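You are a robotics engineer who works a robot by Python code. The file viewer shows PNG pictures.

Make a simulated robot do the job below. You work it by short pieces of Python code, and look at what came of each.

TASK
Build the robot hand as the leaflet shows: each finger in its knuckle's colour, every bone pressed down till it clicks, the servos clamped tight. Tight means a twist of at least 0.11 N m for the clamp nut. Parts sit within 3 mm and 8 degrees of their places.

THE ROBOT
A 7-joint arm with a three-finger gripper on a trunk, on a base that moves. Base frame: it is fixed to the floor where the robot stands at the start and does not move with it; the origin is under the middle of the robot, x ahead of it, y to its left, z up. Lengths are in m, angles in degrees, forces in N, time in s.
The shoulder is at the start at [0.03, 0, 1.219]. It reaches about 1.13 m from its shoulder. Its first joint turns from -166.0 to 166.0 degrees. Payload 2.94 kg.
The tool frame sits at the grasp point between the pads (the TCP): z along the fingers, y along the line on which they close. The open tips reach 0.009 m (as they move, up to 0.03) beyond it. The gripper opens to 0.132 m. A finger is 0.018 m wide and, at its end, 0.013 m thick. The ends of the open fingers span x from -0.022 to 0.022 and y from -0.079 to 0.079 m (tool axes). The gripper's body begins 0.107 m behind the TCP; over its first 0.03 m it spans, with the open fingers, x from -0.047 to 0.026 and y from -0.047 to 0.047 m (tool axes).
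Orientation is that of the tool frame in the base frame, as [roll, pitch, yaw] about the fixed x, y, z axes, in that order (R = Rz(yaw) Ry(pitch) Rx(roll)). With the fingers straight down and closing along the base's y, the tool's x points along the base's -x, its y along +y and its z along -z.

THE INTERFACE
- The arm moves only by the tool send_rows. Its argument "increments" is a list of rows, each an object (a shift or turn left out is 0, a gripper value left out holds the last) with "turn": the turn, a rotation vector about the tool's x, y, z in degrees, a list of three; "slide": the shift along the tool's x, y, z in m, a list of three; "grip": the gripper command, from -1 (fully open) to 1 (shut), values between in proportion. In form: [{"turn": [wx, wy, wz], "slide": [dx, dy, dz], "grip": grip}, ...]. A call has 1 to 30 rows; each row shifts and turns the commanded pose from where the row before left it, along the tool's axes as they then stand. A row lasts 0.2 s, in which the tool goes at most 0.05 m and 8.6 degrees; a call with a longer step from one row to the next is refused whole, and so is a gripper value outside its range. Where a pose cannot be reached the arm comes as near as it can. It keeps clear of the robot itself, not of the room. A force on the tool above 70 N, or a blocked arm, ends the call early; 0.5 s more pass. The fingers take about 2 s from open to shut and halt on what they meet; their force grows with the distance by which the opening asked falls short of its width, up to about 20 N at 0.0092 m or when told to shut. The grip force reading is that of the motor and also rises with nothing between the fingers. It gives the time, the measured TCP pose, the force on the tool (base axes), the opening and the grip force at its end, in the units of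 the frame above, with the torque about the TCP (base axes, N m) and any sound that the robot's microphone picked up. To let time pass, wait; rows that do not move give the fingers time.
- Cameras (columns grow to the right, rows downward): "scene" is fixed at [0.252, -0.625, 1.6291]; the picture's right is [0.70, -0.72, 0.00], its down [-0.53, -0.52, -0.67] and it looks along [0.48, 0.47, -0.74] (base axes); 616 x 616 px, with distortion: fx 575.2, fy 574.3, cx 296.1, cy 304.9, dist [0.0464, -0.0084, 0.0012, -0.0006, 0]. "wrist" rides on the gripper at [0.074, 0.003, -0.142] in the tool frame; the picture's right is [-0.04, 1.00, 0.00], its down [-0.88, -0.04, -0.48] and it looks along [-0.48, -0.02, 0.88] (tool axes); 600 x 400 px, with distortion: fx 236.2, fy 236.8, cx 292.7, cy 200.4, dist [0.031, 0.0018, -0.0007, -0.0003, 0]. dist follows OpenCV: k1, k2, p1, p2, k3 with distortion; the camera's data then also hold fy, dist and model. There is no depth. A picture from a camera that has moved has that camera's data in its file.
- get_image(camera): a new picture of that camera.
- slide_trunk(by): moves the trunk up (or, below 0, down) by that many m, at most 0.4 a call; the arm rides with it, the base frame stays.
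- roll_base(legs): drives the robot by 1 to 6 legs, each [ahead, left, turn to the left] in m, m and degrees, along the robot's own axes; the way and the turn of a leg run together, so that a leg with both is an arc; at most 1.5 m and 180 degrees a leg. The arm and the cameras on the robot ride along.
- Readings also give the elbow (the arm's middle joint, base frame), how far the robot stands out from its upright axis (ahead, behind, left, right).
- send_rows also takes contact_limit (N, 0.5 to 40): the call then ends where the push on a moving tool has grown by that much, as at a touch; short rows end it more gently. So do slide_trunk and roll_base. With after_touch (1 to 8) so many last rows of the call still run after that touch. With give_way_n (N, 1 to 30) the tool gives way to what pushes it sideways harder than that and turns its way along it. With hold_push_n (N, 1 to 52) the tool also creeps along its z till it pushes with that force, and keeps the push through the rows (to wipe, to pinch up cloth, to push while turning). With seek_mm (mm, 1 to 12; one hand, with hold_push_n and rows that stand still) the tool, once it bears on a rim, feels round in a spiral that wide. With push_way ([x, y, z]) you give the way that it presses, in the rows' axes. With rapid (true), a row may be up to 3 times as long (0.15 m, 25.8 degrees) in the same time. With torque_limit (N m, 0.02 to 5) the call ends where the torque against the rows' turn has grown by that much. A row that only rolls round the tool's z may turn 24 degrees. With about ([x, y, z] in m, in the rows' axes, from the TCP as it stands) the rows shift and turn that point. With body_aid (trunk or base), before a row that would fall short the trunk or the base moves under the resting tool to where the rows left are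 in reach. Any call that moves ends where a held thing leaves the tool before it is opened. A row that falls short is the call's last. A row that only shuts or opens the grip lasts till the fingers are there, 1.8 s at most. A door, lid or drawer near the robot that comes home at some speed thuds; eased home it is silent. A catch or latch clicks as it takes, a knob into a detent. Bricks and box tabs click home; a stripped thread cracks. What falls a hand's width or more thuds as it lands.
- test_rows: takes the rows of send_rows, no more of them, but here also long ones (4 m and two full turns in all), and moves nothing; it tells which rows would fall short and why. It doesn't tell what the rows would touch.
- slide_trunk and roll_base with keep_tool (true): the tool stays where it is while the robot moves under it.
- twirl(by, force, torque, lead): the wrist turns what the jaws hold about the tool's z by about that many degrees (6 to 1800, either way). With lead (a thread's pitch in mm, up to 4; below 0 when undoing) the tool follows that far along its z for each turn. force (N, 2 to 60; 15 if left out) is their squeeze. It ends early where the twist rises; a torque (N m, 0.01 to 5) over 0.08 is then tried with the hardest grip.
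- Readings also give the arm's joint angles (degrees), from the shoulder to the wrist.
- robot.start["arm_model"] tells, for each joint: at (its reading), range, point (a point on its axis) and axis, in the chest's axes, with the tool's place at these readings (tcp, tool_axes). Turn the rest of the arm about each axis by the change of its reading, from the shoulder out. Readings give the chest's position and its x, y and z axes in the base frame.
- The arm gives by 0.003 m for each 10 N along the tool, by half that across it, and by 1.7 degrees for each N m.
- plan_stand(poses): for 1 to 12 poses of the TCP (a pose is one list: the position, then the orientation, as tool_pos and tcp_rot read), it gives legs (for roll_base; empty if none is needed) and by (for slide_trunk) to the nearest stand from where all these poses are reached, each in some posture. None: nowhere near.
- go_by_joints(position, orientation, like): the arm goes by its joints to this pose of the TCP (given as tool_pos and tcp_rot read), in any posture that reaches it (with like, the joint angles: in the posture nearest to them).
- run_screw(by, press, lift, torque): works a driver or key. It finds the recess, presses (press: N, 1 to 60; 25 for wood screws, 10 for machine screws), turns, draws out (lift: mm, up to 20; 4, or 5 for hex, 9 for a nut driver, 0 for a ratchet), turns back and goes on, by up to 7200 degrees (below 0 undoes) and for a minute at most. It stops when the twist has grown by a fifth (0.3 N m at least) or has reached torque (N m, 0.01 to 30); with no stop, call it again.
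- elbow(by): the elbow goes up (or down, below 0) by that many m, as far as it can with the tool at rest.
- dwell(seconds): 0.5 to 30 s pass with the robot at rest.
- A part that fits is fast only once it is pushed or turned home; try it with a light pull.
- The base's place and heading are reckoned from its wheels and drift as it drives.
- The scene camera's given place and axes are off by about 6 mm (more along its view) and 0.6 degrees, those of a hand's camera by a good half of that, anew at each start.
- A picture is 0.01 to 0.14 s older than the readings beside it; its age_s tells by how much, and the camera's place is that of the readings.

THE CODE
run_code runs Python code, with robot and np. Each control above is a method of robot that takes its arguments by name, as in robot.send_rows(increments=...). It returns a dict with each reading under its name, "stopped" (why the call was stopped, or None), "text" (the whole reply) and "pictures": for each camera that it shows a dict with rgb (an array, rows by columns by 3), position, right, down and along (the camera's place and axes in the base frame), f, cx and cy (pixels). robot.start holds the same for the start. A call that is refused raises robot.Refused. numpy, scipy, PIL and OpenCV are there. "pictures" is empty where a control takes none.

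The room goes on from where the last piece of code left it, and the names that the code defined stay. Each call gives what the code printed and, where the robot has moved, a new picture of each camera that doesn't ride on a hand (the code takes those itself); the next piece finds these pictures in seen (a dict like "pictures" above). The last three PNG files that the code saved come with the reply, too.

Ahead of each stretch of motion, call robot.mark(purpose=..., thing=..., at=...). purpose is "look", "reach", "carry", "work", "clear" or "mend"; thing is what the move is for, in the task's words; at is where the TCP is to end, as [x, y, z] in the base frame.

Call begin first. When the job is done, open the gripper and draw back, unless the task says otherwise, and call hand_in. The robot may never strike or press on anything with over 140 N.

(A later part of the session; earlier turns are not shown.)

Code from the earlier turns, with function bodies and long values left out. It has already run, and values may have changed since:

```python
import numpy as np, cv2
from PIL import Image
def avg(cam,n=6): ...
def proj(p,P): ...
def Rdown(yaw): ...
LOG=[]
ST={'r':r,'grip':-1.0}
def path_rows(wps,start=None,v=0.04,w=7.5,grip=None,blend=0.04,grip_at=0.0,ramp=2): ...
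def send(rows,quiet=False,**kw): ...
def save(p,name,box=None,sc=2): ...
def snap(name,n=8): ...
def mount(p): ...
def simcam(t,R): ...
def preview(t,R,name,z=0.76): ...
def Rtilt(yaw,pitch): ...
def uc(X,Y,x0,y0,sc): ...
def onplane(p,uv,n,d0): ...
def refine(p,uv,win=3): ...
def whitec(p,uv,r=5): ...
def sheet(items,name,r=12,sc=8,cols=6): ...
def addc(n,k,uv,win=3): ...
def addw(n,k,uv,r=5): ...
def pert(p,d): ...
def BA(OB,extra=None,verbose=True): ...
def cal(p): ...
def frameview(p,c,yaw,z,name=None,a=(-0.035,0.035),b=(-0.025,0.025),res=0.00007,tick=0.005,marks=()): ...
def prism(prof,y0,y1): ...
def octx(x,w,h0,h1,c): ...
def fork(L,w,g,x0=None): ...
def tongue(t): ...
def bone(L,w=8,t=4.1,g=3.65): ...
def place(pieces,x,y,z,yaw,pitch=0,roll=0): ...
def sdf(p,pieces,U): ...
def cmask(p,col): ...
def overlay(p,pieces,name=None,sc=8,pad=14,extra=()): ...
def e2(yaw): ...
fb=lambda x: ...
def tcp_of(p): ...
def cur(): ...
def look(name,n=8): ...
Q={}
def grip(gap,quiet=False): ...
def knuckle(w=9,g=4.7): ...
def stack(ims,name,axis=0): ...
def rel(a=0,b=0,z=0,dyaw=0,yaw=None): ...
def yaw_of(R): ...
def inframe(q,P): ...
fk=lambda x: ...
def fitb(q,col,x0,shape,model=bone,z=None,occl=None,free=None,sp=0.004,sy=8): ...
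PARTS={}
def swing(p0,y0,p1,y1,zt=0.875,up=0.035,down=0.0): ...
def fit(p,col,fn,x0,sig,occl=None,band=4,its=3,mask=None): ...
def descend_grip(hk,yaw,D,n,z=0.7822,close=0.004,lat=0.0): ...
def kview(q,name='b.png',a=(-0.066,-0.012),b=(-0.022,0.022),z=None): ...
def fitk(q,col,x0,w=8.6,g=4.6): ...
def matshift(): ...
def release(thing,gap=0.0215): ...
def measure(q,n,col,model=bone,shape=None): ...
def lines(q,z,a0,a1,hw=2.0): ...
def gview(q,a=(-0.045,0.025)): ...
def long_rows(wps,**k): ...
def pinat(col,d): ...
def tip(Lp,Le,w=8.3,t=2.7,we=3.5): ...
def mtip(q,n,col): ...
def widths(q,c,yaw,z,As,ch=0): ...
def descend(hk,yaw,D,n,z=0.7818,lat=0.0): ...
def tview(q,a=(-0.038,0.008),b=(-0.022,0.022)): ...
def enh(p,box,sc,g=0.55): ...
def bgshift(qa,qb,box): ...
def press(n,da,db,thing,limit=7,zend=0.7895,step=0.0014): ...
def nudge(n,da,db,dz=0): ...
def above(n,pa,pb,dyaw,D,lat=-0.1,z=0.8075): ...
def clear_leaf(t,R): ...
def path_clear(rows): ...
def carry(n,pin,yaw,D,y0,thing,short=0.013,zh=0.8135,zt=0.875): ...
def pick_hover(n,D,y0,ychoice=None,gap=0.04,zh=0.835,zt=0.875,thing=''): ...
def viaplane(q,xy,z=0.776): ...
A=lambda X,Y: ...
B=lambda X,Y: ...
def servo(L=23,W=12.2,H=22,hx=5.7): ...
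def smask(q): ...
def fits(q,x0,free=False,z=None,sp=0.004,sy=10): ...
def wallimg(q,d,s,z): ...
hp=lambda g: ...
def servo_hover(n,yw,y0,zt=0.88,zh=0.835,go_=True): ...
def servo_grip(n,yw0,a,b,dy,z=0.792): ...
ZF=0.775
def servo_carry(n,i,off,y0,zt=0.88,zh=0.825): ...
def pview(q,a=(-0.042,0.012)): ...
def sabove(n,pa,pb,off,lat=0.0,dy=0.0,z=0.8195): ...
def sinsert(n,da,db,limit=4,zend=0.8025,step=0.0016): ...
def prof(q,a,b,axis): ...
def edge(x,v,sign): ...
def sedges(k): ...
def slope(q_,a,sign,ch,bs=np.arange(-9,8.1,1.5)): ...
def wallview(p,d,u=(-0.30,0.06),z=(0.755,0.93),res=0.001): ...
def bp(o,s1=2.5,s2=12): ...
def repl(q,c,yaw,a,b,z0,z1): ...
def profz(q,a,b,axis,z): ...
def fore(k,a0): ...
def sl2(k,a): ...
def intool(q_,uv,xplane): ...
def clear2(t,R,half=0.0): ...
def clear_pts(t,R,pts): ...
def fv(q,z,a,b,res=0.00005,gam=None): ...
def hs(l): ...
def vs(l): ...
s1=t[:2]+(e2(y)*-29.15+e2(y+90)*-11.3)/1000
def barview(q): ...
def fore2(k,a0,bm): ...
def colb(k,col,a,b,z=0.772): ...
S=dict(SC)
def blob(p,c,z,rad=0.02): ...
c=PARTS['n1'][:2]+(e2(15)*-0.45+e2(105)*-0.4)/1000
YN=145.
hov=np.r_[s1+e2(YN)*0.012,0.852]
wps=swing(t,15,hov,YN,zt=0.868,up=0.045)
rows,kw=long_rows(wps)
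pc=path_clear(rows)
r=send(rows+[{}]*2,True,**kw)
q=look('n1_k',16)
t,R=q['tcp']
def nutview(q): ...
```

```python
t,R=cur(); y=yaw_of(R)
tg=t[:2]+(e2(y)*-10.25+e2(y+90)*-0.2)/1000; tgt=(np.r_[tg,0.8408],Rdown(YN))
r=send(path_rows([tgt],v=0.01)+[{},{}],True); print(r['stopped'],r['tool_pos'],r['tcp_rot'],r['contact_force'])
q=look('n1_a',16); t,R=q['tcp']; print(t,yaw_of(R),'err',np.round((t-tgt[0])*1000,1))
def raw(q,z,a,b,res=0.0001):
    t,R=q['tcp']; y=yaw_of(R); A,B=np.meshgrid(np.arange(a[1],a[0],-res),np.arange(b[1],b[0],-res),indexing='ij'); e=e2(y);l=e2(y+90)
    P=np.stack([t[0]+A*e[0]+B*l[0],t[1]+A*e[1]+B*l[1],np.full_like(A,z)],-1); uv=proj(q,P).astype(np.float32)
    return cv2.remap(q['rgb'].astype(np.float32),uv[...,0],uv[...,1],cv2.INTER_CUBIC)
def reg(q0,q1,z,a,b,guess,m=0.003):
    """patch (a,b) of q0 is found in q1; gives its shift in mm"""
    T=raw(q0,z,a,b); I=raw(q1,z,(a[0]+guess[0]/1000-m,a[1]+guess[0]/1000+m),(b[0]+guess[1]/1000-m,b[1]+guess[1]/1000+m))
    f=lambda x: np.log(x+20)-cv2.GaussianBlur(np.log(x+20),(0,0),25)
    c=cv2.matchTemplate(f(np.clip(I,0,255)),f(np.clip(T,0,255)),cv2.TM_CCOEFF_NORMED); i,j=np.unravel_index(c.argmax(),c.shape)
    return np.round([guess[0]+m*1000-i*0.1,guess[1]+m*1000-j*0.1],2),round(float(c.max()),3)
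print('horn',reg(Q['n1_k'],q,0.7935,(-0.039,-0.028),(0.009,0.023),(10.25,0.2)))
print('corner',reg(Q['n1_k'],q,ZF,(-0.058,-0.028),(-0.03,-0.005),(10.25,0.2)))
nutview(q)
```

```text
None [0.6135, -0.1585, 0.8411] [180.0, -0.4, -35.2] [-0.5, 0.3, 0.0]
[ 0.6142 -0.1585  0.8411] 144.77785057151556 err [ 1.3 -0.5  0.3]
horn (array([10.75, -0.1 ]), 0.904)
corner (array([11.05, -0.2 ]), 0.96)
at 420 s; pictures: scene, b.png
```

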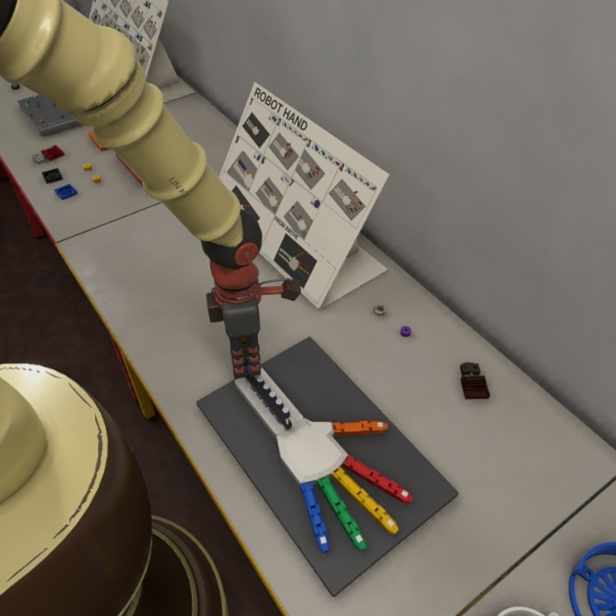

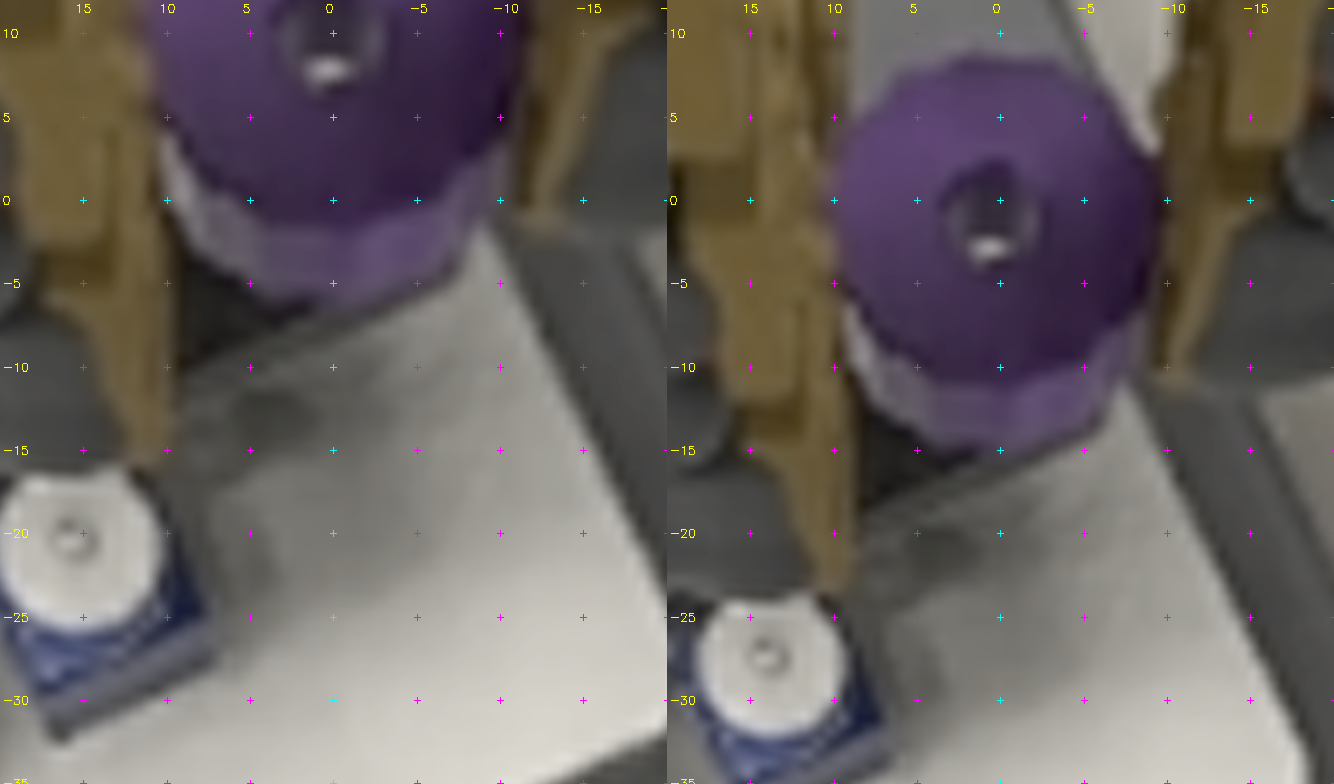

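```python
rows=[{'slide':[-0.00075,-0.0001,0]},{'slide':[0,0,0.0003]}]+[{'slide':[0,0,0.001]}]*11
r=send(rows,True,contact_limit=3); print(r['stopped'],r['tool_pos'],r['tcp_rot'],r['contact_force'],r['torque'],[l for l in r['text'].split('\n') if 'heard' in l])
q=look('n1_p',16); t,R=q['tcp']; print(t,yaw_of(R))
print('horn',reg(Q['n1_k'],q,0.7935,(-0.039,-0.031),(0.009,0.023),(10.25,0.2)))
print('corner',reg(Q['n1_k'],q,ZF,(-0.058,-0.028),(-0.03,-0.005),(10.25,0.2)))
nutview(q)
```

```text
stopped in row 13: the force on the tool changed by as much as was asked; the commanded pose now lies on the row's line, as far along as the tool got [0.6133, -0.1582, 0.8312] [-179.9, -0.3, -35.2] [-0.9, 1.2, -1.4] [0.06, -0.04, 0.01] []
[ 0.6131 -0.1587  0.8314] 144.752105220168
horn (array([ 9.75, -0.3 ]), 0.918)
corner (array([10.15, -0.3 ]), 0.946)
at 423 s; pictures: scene, b.png
```

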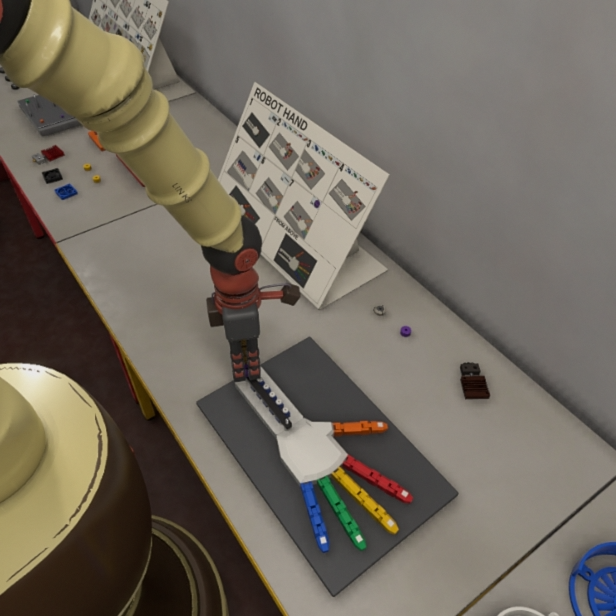

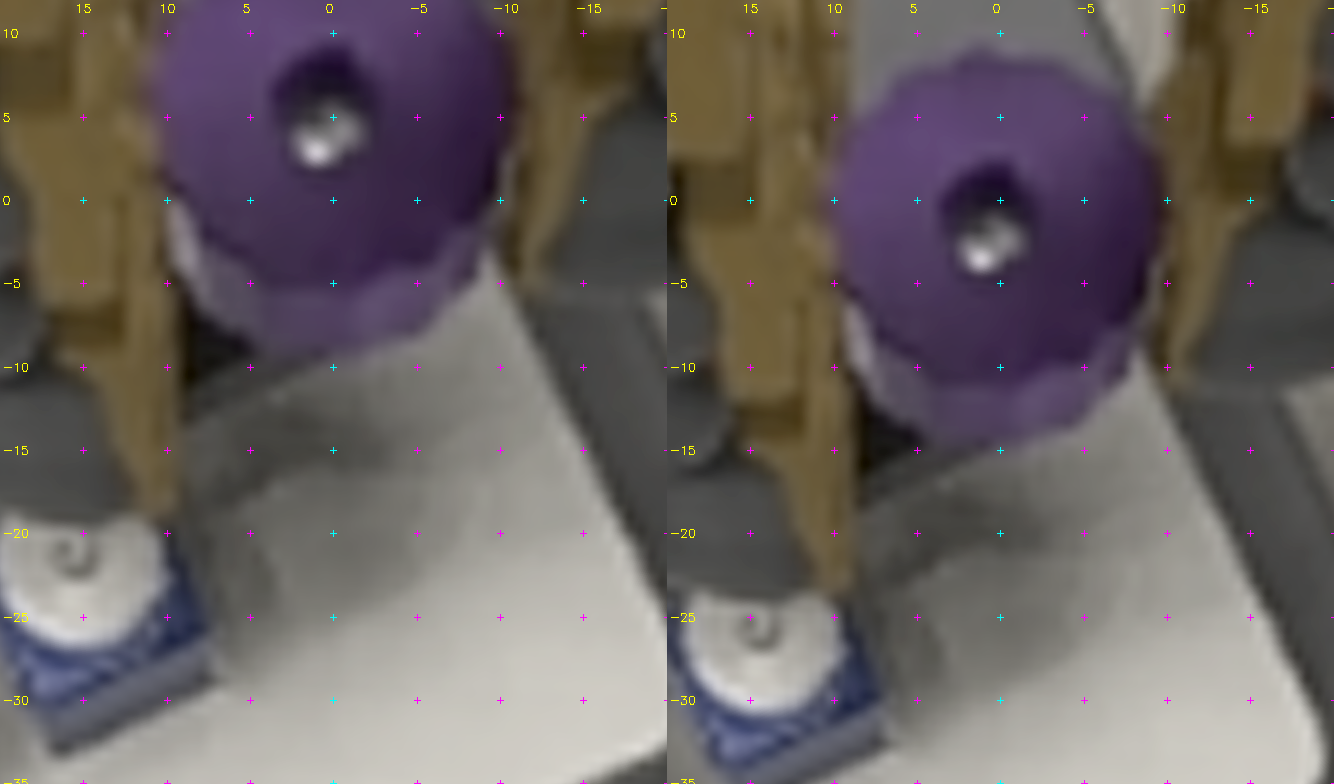

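```python
t0,R0=cur(); robot.mark(purpose='work',thing='clamp nut',at=[float(t0[0]),float(t0[1]),0.8263])
rows=[{'turn':[0,0,a]} for a in [8,16]+[20]*14+[10,4]]
try:
    r=send(rows,True,hold_push_n=3,torque_limit=0.08,about=[0.0009,0.0005,0])
except robot.Refused as e:
    print('refused',e); r=None
if r:
    print(r['text'])
    q=look('n1_t',16); t,R=q['tcp']; print(t,yaw_of(R),(t-t0)*1000); nutview(q)
```

```text
clock: 427.5
tool_pos: [0.6123, -0.1582, 0.8308]
tcp_rot: [179.7, 0.0, 6.6]
contact_force: [-0.7, -2.2, 2.4]
torque: [0.0, 0.03, 0.05]
finger_gap: 0.0198
grasp_force: 19.7
joint angles: [11.8, 0.0, 43.5, 112.6, -0.6, 23.5, 162.1]
elbow: [0.4079, -0.112, 1.4629]
joints allow a turn about the tool's z of: [10.0, -330.0]
trunk travel left (down, up): [-0.168, 0.372]
robot x, y, heading: [0.196, -0.0776, -0.0]
stands out: [0.509, 0.294, 0.274, 0.27]
chest position: [0.2015, -0.0773, 1.1035]
chest axes: [[1.0, 0.0008, -0.0031], [-0.0008, 1.0, 0.0001], [0.0031, -0.0001, 1.0]]
[ 0.6123 -0.159   0.8306] -173.40977552870265 [-0.7894 -0.2702 -0.749 ]
at 428 s; pictures: scene, b.png
```

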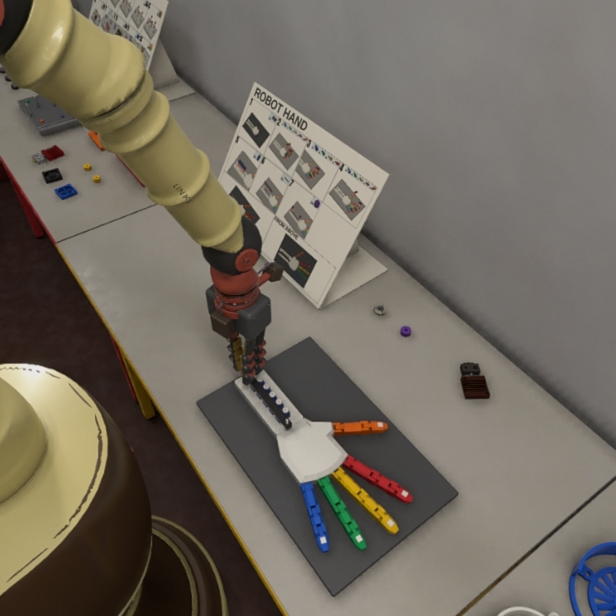

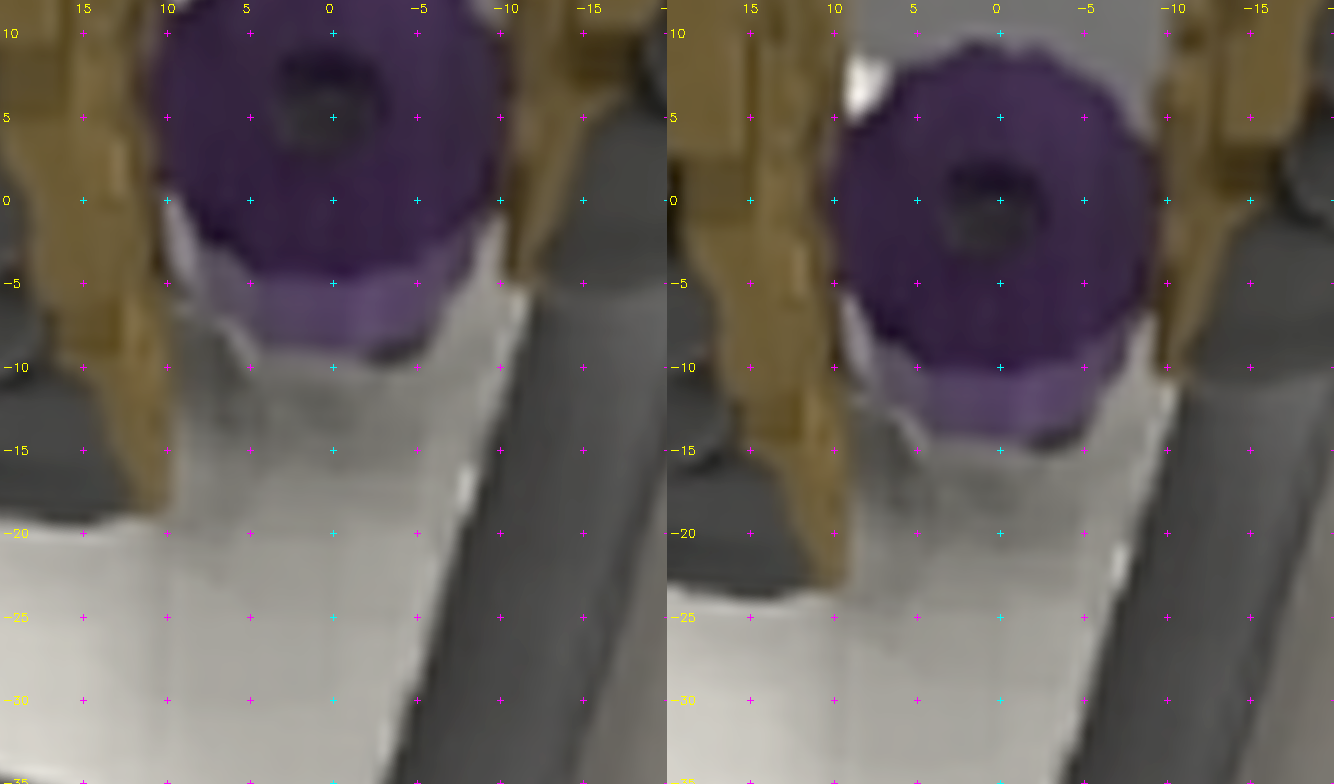

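```python
t0,R0=cur()
r=robot.twirl(by=1800,force=12,torque=0.06,lead=0.8); ST['r']=r; LOG.append(r['text']); print(r['text'])
q=look('n1_w',16); t,R=q['tcp']; print(t,yaw_of(R),(t-t0)*1000)
Image.fromarray(hs([fv(q,0.7935,(-0.035,0.02),(-0.025,0.025),0.00007),fv(q,0.8035,(-0.035,0.02),(-0.025,0.025),0.00007)])).save('b.png')
```

```text
clock: 490.8
tool_pos: [0.6126, -0.1581, 0.8291]
tcp_rot: [-179.6, 0.5, 16.6]
contact_force: [0.3, 0.0, 0.2]
mean force: [0.66, -0.01, -0.73]
torque: [0.0, -0.01, 0.02]
finger_gap: 0.0306
grasp_force: 0.0
joint angles: [12.1, 1.5, 42.3, 112.8, 0.7, 23.9, 150.8]
elbow: [0.413, -0.1172, 1.4595]
trunk travel left (down, up): [-0.168, 0.372]
robot x, y, heading: [0.196, -0.0776, -0.0]
stands out: [0.511, 0.294, 0.275, 0.27]
chest position: [0.2019, -0.0769, 1.1035]
chest axes: [[1.0, 0.0008, -0.0034], [-0.0008, 1.0, -0.0003], [0.0034, 0.0003, 1.0]]
fingers rolled: 1070.0
strokes: 7
[ 0.613  -0.159   0.8285] -163.47907638874847 [ 0.6904 -0.0444 -2.0931]
at 491 s; pictures: scene, b.png
```

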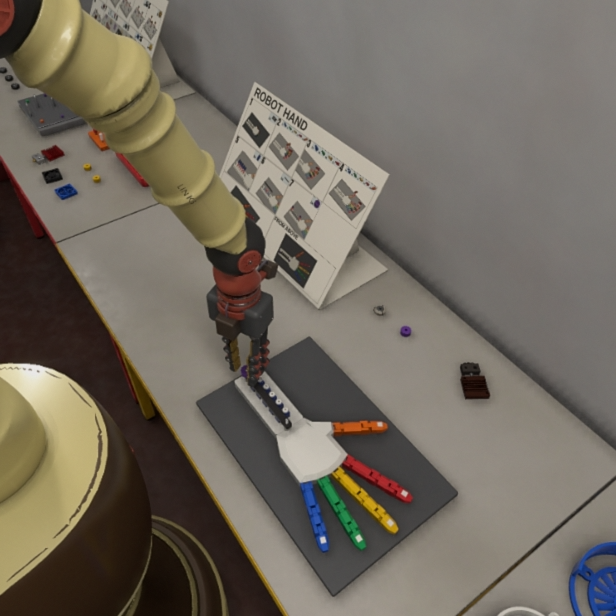

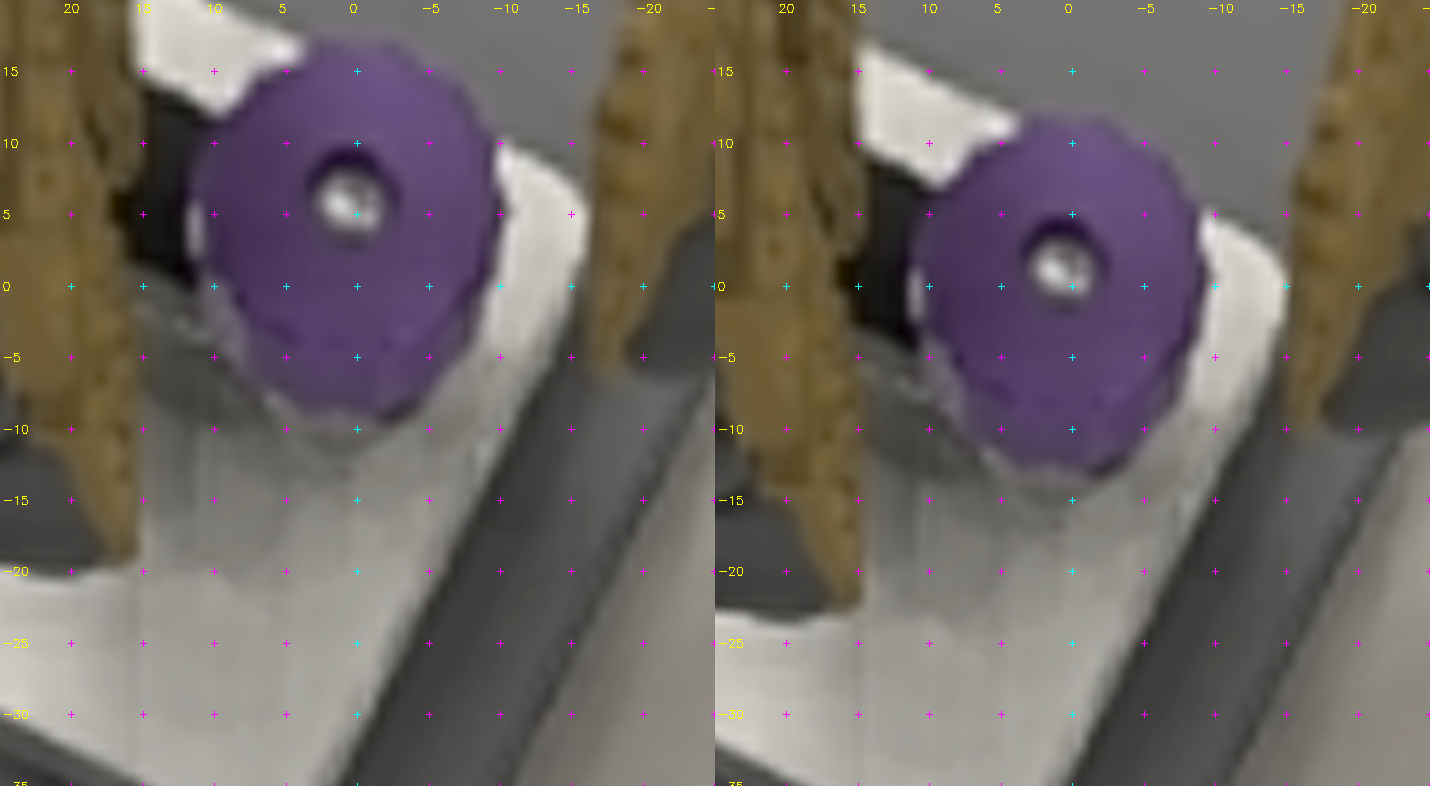

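```python
t0,R0=cur()
r=robot.twirl(by=1800,force=12,torque=0.06,lead=0.8); ST['r']=r; LOG.append(r['text']); print(r['text'])
q=look('n1_w2',16); t,R=q['tcp']; print(t,yaw_of(R),(t-t0)*1000)
Image.fromarray(hs([fv(q,0.7935,(-0.035,0.02),(-0.025,0.025),0.00007),fv(q,0.8035,(-0.035,0.02),(-0.025,0.025),0.00007)])).save('b.png')
s=avg('scene',12); Image.fromarray(hs([S['rgb'][350:450,220:320],s['rgb'][350:450,220:320]])).resize((1400,700),Image.BICUBIC).save('a.png')
```

```text
clock: 510.0
tool_pos: [0.6144, -0.159, 0.8261]
tcp_rot: [179.4, -0.2, -151.4]
contact_force: [-0.4, 1.1, -0.4]
mean force: [-0.04, 0.19, 0.57]
torque: [-0.01, 0.0, -0.01]
finger_gap: 0.0298
grasp_force: 0.0
joint angles: [12.2, 1.8, 42.2, 112.7, 0.4, 23.6, -41.1]
elbow: [0.4166, -0.1162, 1.4585]
trunk travel left (down, up): [-0.168, 0.372]
robot x, y, heading: [0.196, -0.0776, -0.0]
stands out: [0.477, 0.294, 0.275, 0.27]
chest position: [0.2019, -0.0769, 1.1035]
chest axes: [[1.0, 0.0009, -0.0034], [-0.0009, 1.0, -0.0003], [0.0034, 0.0003, 1.0]]
fingers rolled: 40.0
strokes: 2
stopped: the twist at the wrist rose to the torque asked for
[ 0.6138 -0.1594  0.8265] 28.55071935308108 [ 0.865  -0.3822 -2.0286]
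at 510 s; pictures: scene, b.png, a.png
```

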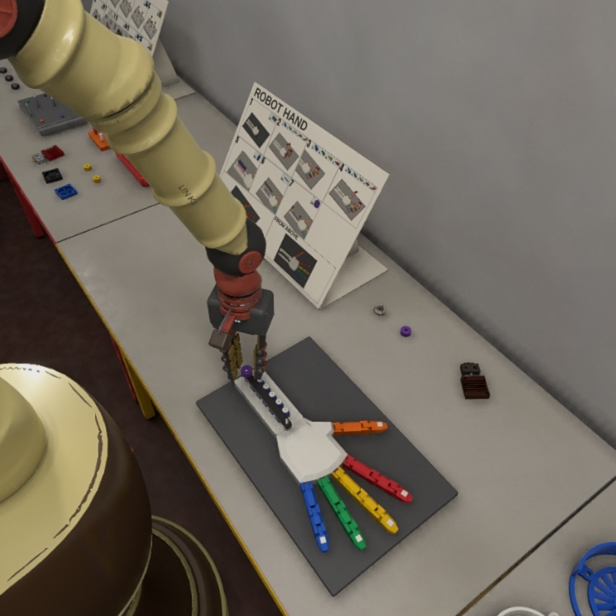

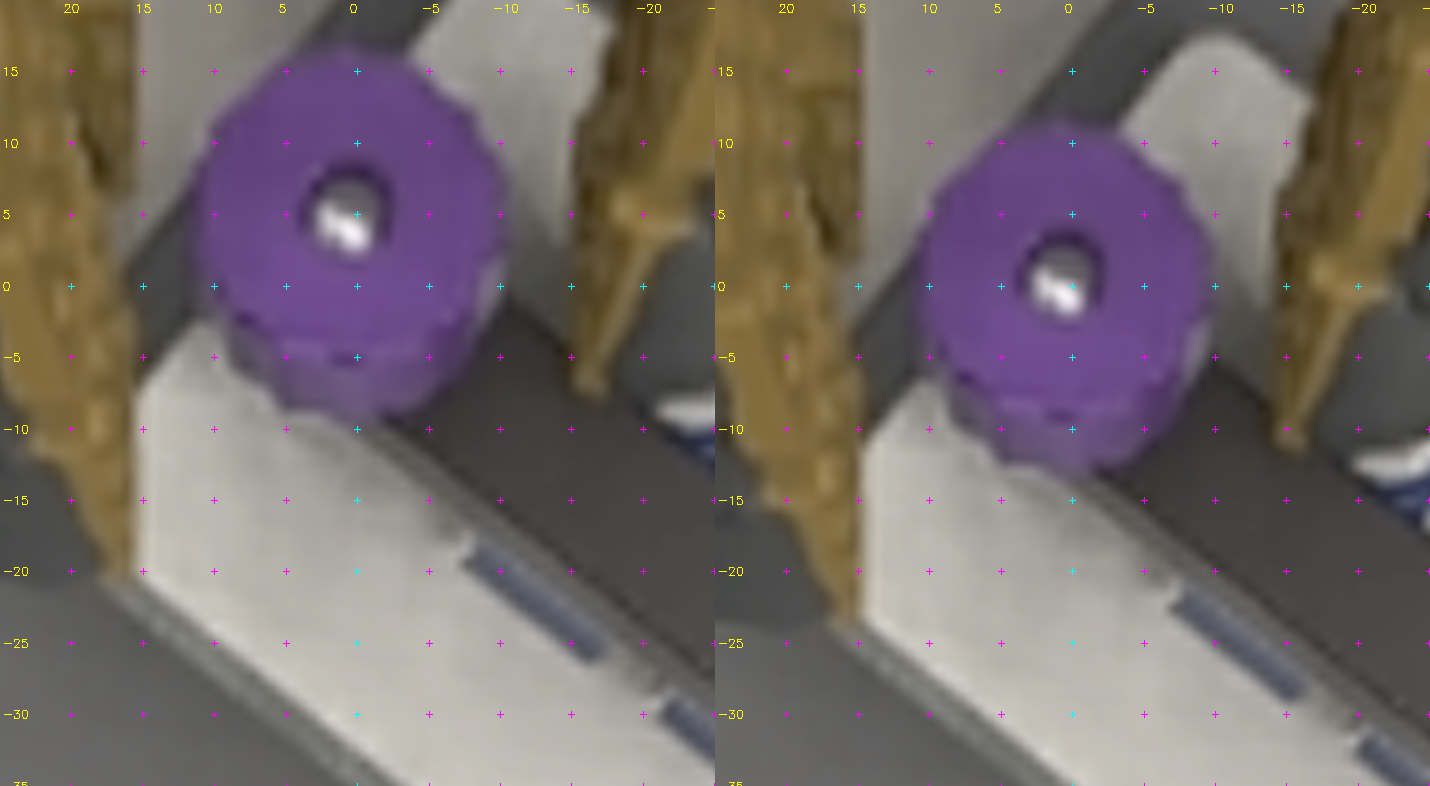

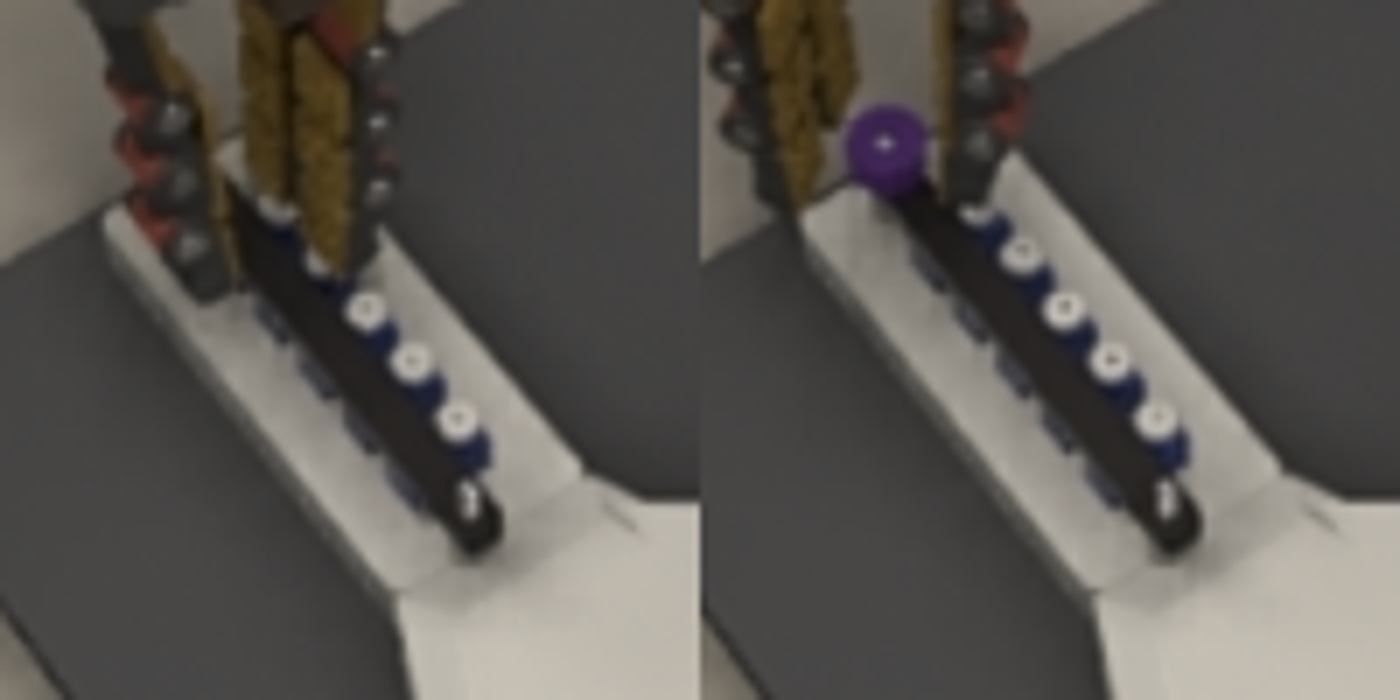

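```python
t0,R0=cur()
r=robot.twirl(by=180,force=20,torque=0.15,lead=0.8); ST['r']=r; LOG.append(r['text']); print(r['text'])
q=look('n1_w3',16); t,R=q['tcp']; print(t,yaw_of(R),(t-t0)*1000)
Image.fromarray(hs([fv(q,0.7935,(-0.035,0.02),(-0.025,0.025),0.00007),fv(q,0.805,(-0.035,0.02),(-0.025,0.025),0.00007)])).save('b.png')
s2_=avg('scene',12); Image.fromarray(hs([s['rgb'][350:450,220:320],s2_['rgb'][350:450,220:320]])).resize((1400,700),Image.BICUBIC).save('a.png'); matshift()
```

```text
clock: 521.0
tool_pos: [0.614, -0.1575, 0.8269]
tcp_rot: [179.8, -0.7, -179.1]
contact_force: [0.1, 0.3, 0.6]
mean force: [-0.36, 0.22, 0.29]
torque: [-0.01, -0.04, -0.01]
finger_gap: 0.0298
grasp_force: 0.0
joint angles: [12.1, 1.8, 42.1, 112.8, 0.3, 23.8, -13.3]
elbow: [0.4152, -0.1158, 1.4613]
trunk travel left (down, up): [-0.168, 0.372]
robot x, y, heading: [0.196, -0.0776, -0.0]
stands out: [0.477, 0.294, 0.275, 0.27]
chest position: [0.2019, -0.0769, 1.1035]
chest axes: [[1.0, 0.0008, -0.0034], [-0.0008, 1.0, -0.0003], [0.0034, 0.0003, 1.0]]
fingers rolled: 17.0
strokes: 2
stopped: the twist at the wrist rose to the torque asked for
[ 0.6133 -0.1582  0.8275] 0.8657301513230111 [-0.4893  1.1718  0.9665]
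[('A', array([0.02, 0.18])), ('B', array([-0.21,  0.33])), ('C', array([-0.4 ,  0.13])), ('D', array([-0.29,  0.27]))]
at 521 s; pictures: scene, b.png, a.png
```

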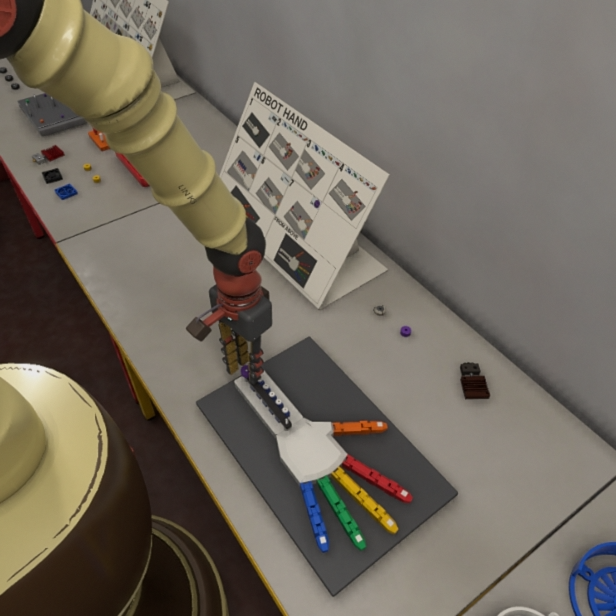

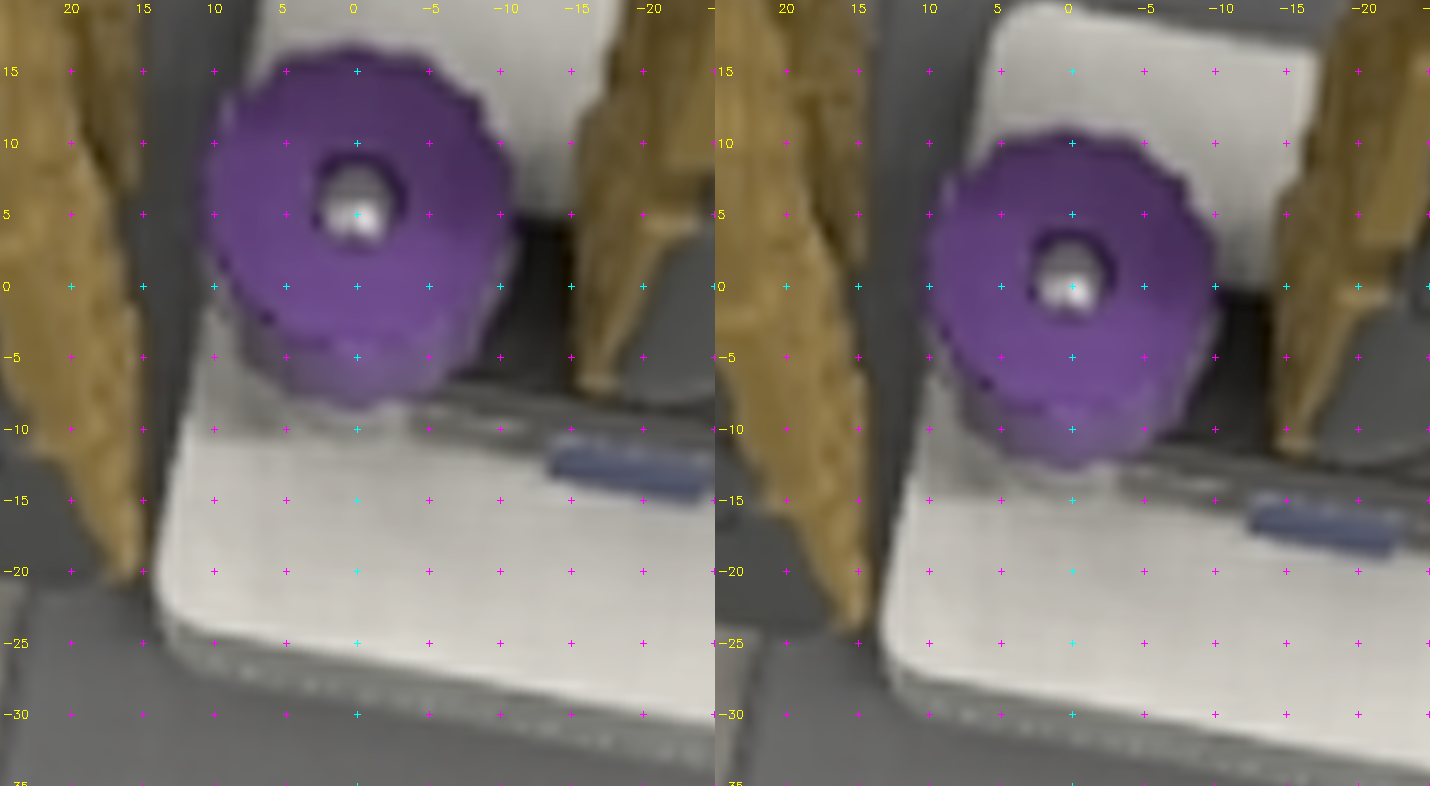

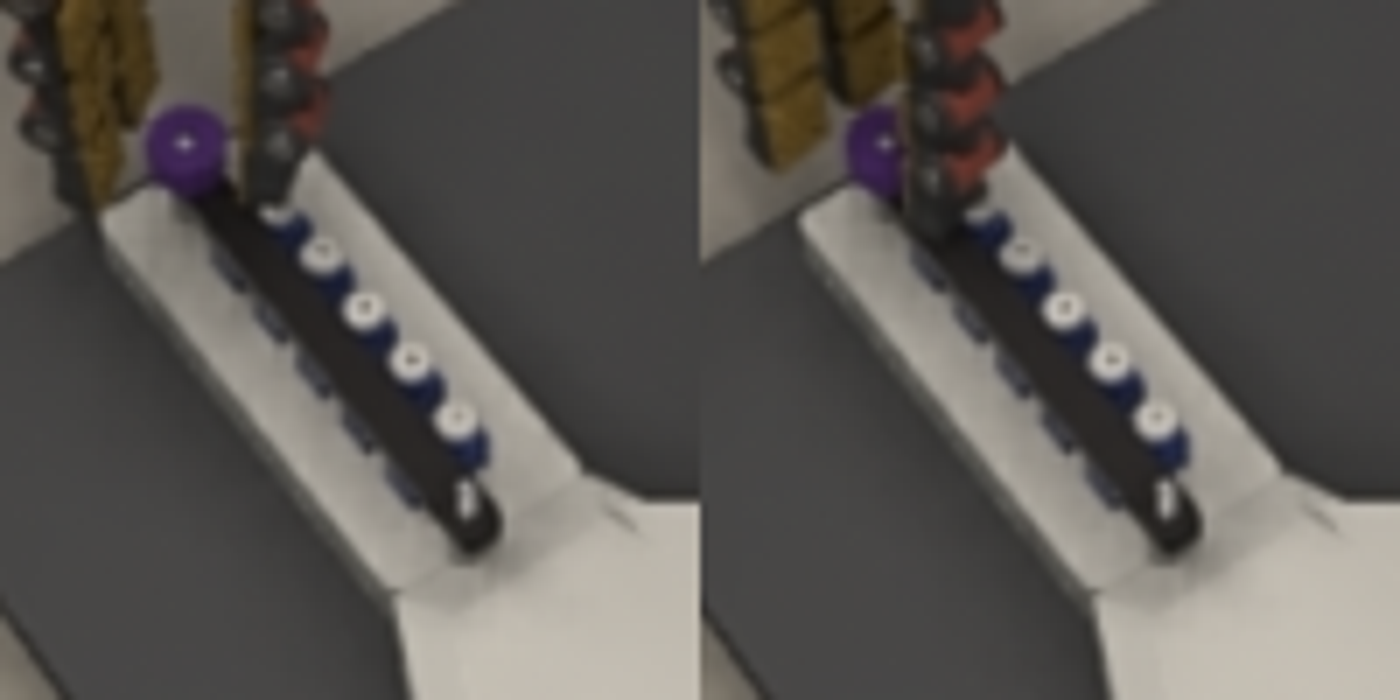

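```python
PARTS['n2']=np.array([0.9125,-0.2846,55.])
q=pick_hover('n2',0.0,0.9,gap=0.034,zh=0.82,zt=0.872,thing='clamp nut')
frameview(q,PARTS['n2'][:2],55,0.761,'b.png',a=(-0.02,0.02),b=(-0.022,0.022),res=0.00005);
```

```text
leaflet clearance (np.float64(0.0891), 9)
None [0.913, -0.285, 0.8196] [180.0, 0.2, -124.9] [17.0, 41.0, 24.4, 64.9, 0.3, 49.3, -72.2] rows 11 {} err [ 0.5 -0.4 -0.4]
at 524 s; pictures: scene, b.png
```

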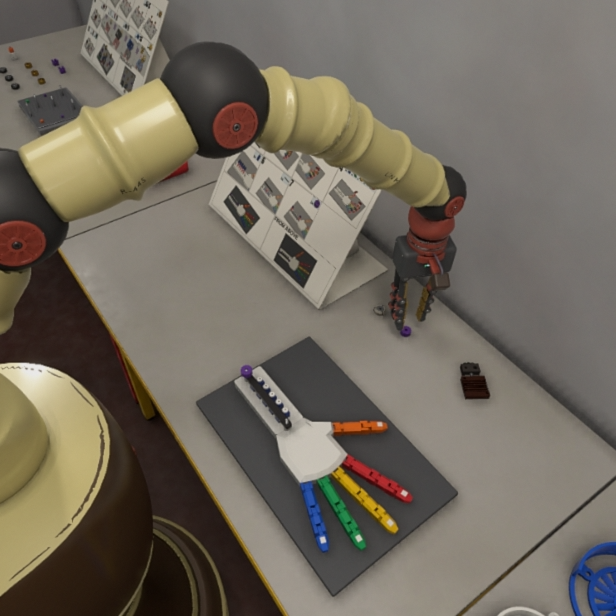

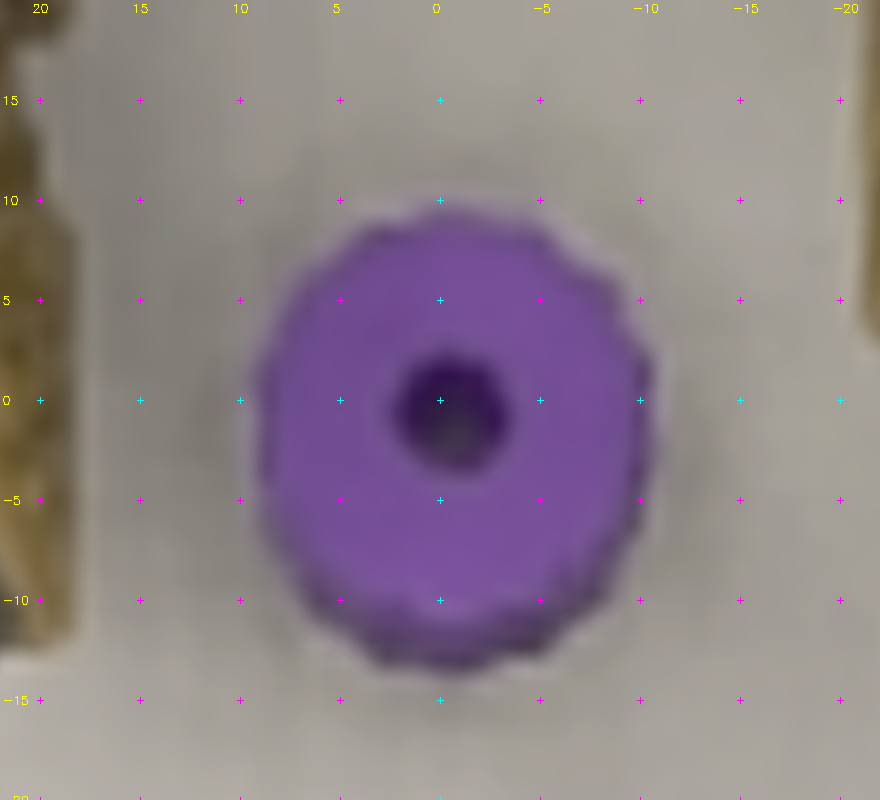

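```python
c=PARTS['n2'][:2]+(e2(55)*-0.5+e2(145)*-0.65)/1000
q=descend_grip(c,55,0.0,'n2',z=0.7816,close=0.008,lat=-0.0003); t,R=q['tcp']; print(t)
frameview(q,t,yaw_of(R),0.7605,'b.png',a=(-0.02,0.02),b=(-0.022,0.022),res=0.00005);
```

```text
{'stopped': None, 'clock': 526.5, 'tool_pos': [0.9123, -0.2836, 0.7835], 'tcp_rot': [179.9, 0.2, -124.9], 'contact_force': [0.2, -0.2, 1.2], 'torque': [0.0, 0.02, 0.01], 'finger_gap': 0.0188, 'grasp_force': 20.3, 'joint angles': [17.0, 43.8, 25.3, 63.8, 0.4, 46.8, -72.3]}
  | mean force: [0.2, -0.13, -0.33] | joints allow a turn about the tool's z of: [240.0, -100.0]
[-1.1  0.4  2.1]
[ 0.9119 -0.2852  0.7837]
at 527 s; pictures: scene, b.png
```

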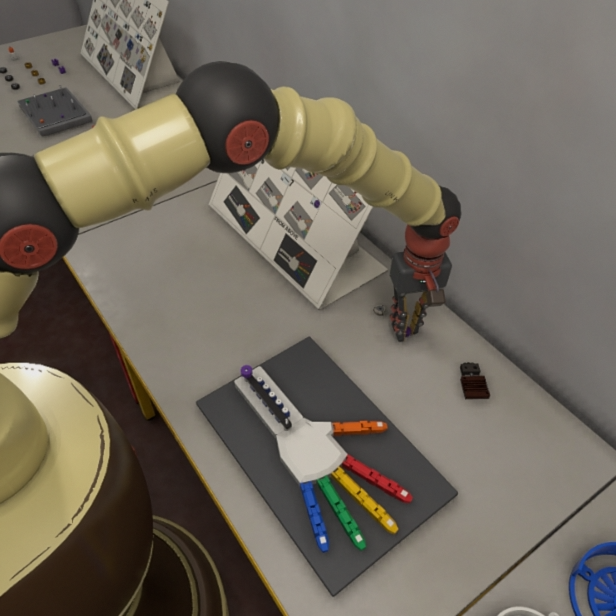

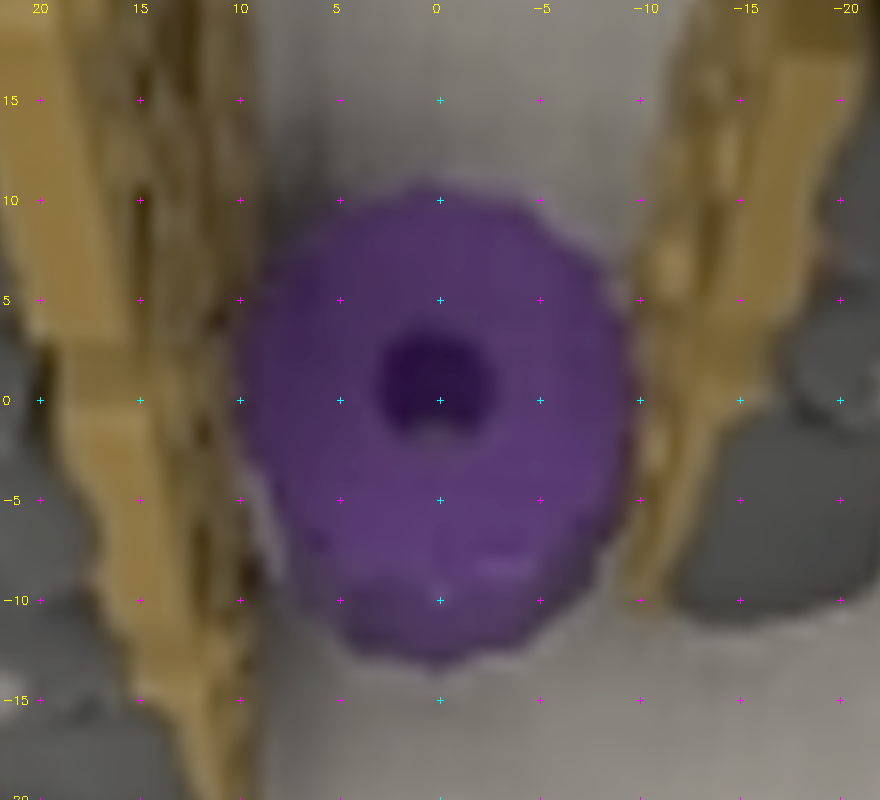

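```python
YN=128.; s2n=np.array([0.5928,-0.2773])
hov=np.r_[s2n+e2(YN)*0.012,0.853]; t,R=cur()
wps=swing(t,55,hov,YN,zt=0.872,up=0.045,down=0.012)
rows,kw=long_rows(wps); pc=path_clear(rows); print(pc,len(rows),kw); assert pc[0]>0.012
robot.mark(purpose='carry',thing='clamp nut',at=[float(s2n[0]),float(s2n[1]),0.8325])
r=send(rows+[{}]*2,True,**kw); print(r['stopped'],r['tool_pos'],r['tcp_rot'],r['joint angles'],r['finger_gap'],'err',np.round((cur()[0]-hov)*1000,1))
q=look('n2_k',16); t,R=q['tcp']; print(t,yaw_of(R),R.as_euler('xyz',degrees=True)); nutview(q)
```

```text
(np.float64(0.0916), 0) 12 {}
None [0.5861, -0.267, 0.8511] [180.0, -0.3, -52.0] [27.9, -0.2, 40.7, 112.4, -0.1, 26.6, -155.8] 0.0188 err [ 0.7  0.8 -1.9]
[ 0.5865 -0.2673  0.8515] 127.99443750618265 [-179.956    -0.3228  -52.0056]
at 530 s; pictures: scene, b.png
```

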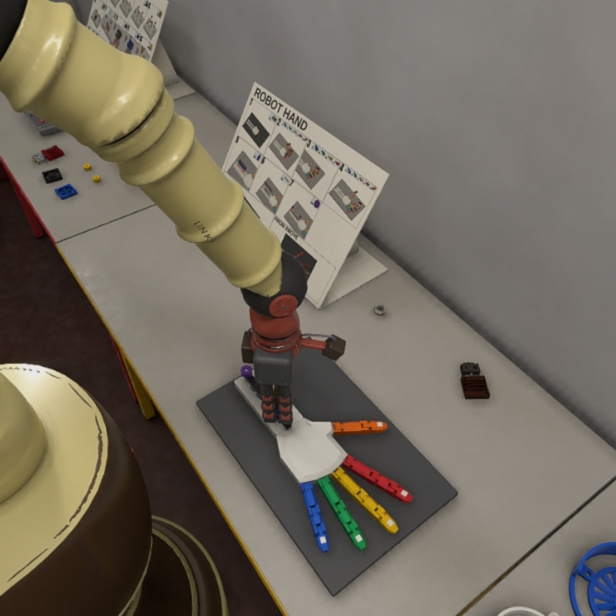

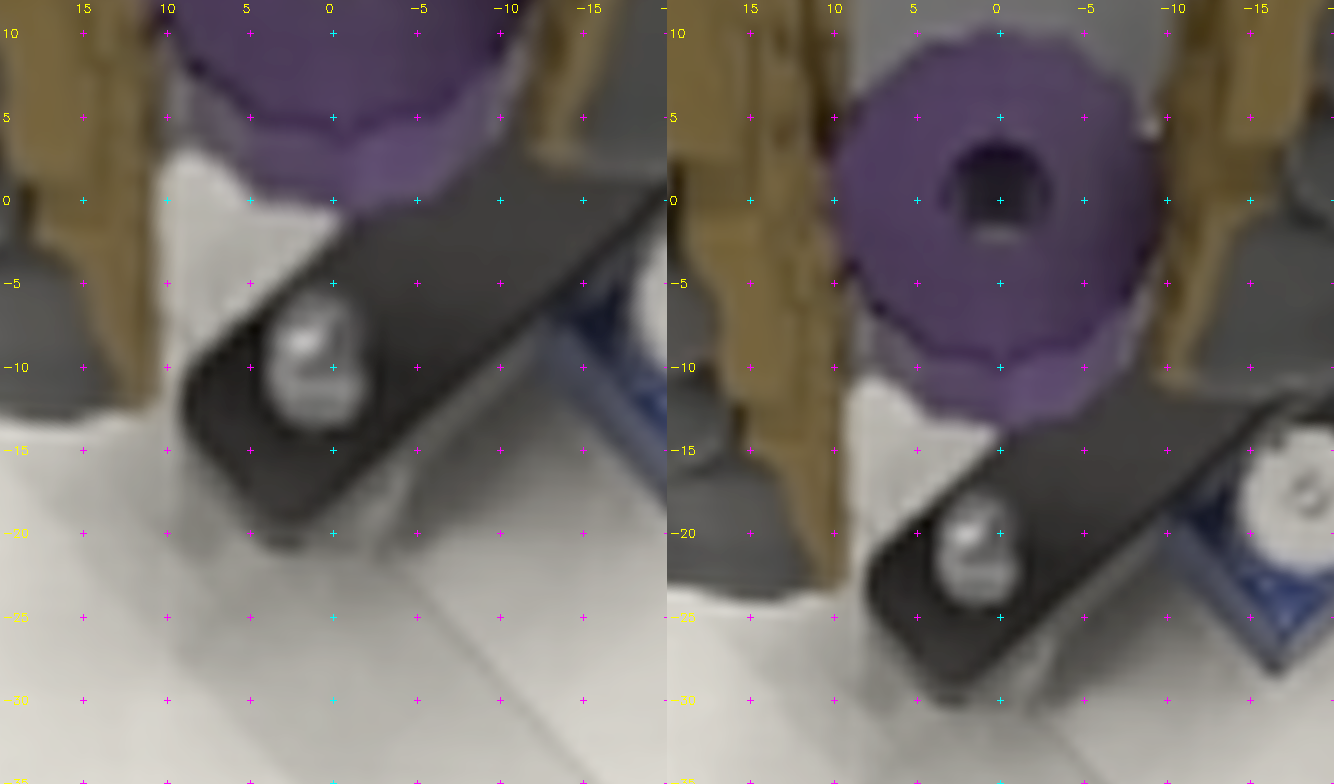

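```python
t,R=cur(); y=yaw_of(R)
tg=t[:2]+(e2(y)*-11.4+e2(y+90)*0.85)/1000; tgt=(np.r_[tg,0.842],Rdown(YN))
r=send(path_rows([tgt],v=0.01)+[{},{}],True); print(r['stopped'],r['tool_pos'],r['tcp_rot'],r['contact_force'])
q=look('n2_a',16); t,R=q['tcp']; print(t,yaw_of(R),'err',np.round((t-tgt[0])*1000,1))
print('bar end',reg(Q['n2_k'],q,0.7935,(-0.024,-0.0175),(-0.004,0.008),(11.4,-0.85)))
print('servo',reg(Q['n2_k'],q,0.785,(-0.034,-0.020),(-0.034,-0.014),(11.4,-0.85)))
nutview(q)
```

```text
None [0.5923, -0.277, 0.8422] [-179.9, -0.2, -52.0] [0.9, 0.3, -0.4]
[ 0.5925 -0.2767  0.8422] 127.98901027447192 err [-0.4  0.1  0.2]
bar end (array([12.1 , -1.25]), 0.777)
servo (array([10.6 , -0.85]), 0.941)
at 532 s; pictures: scene, b.png
```

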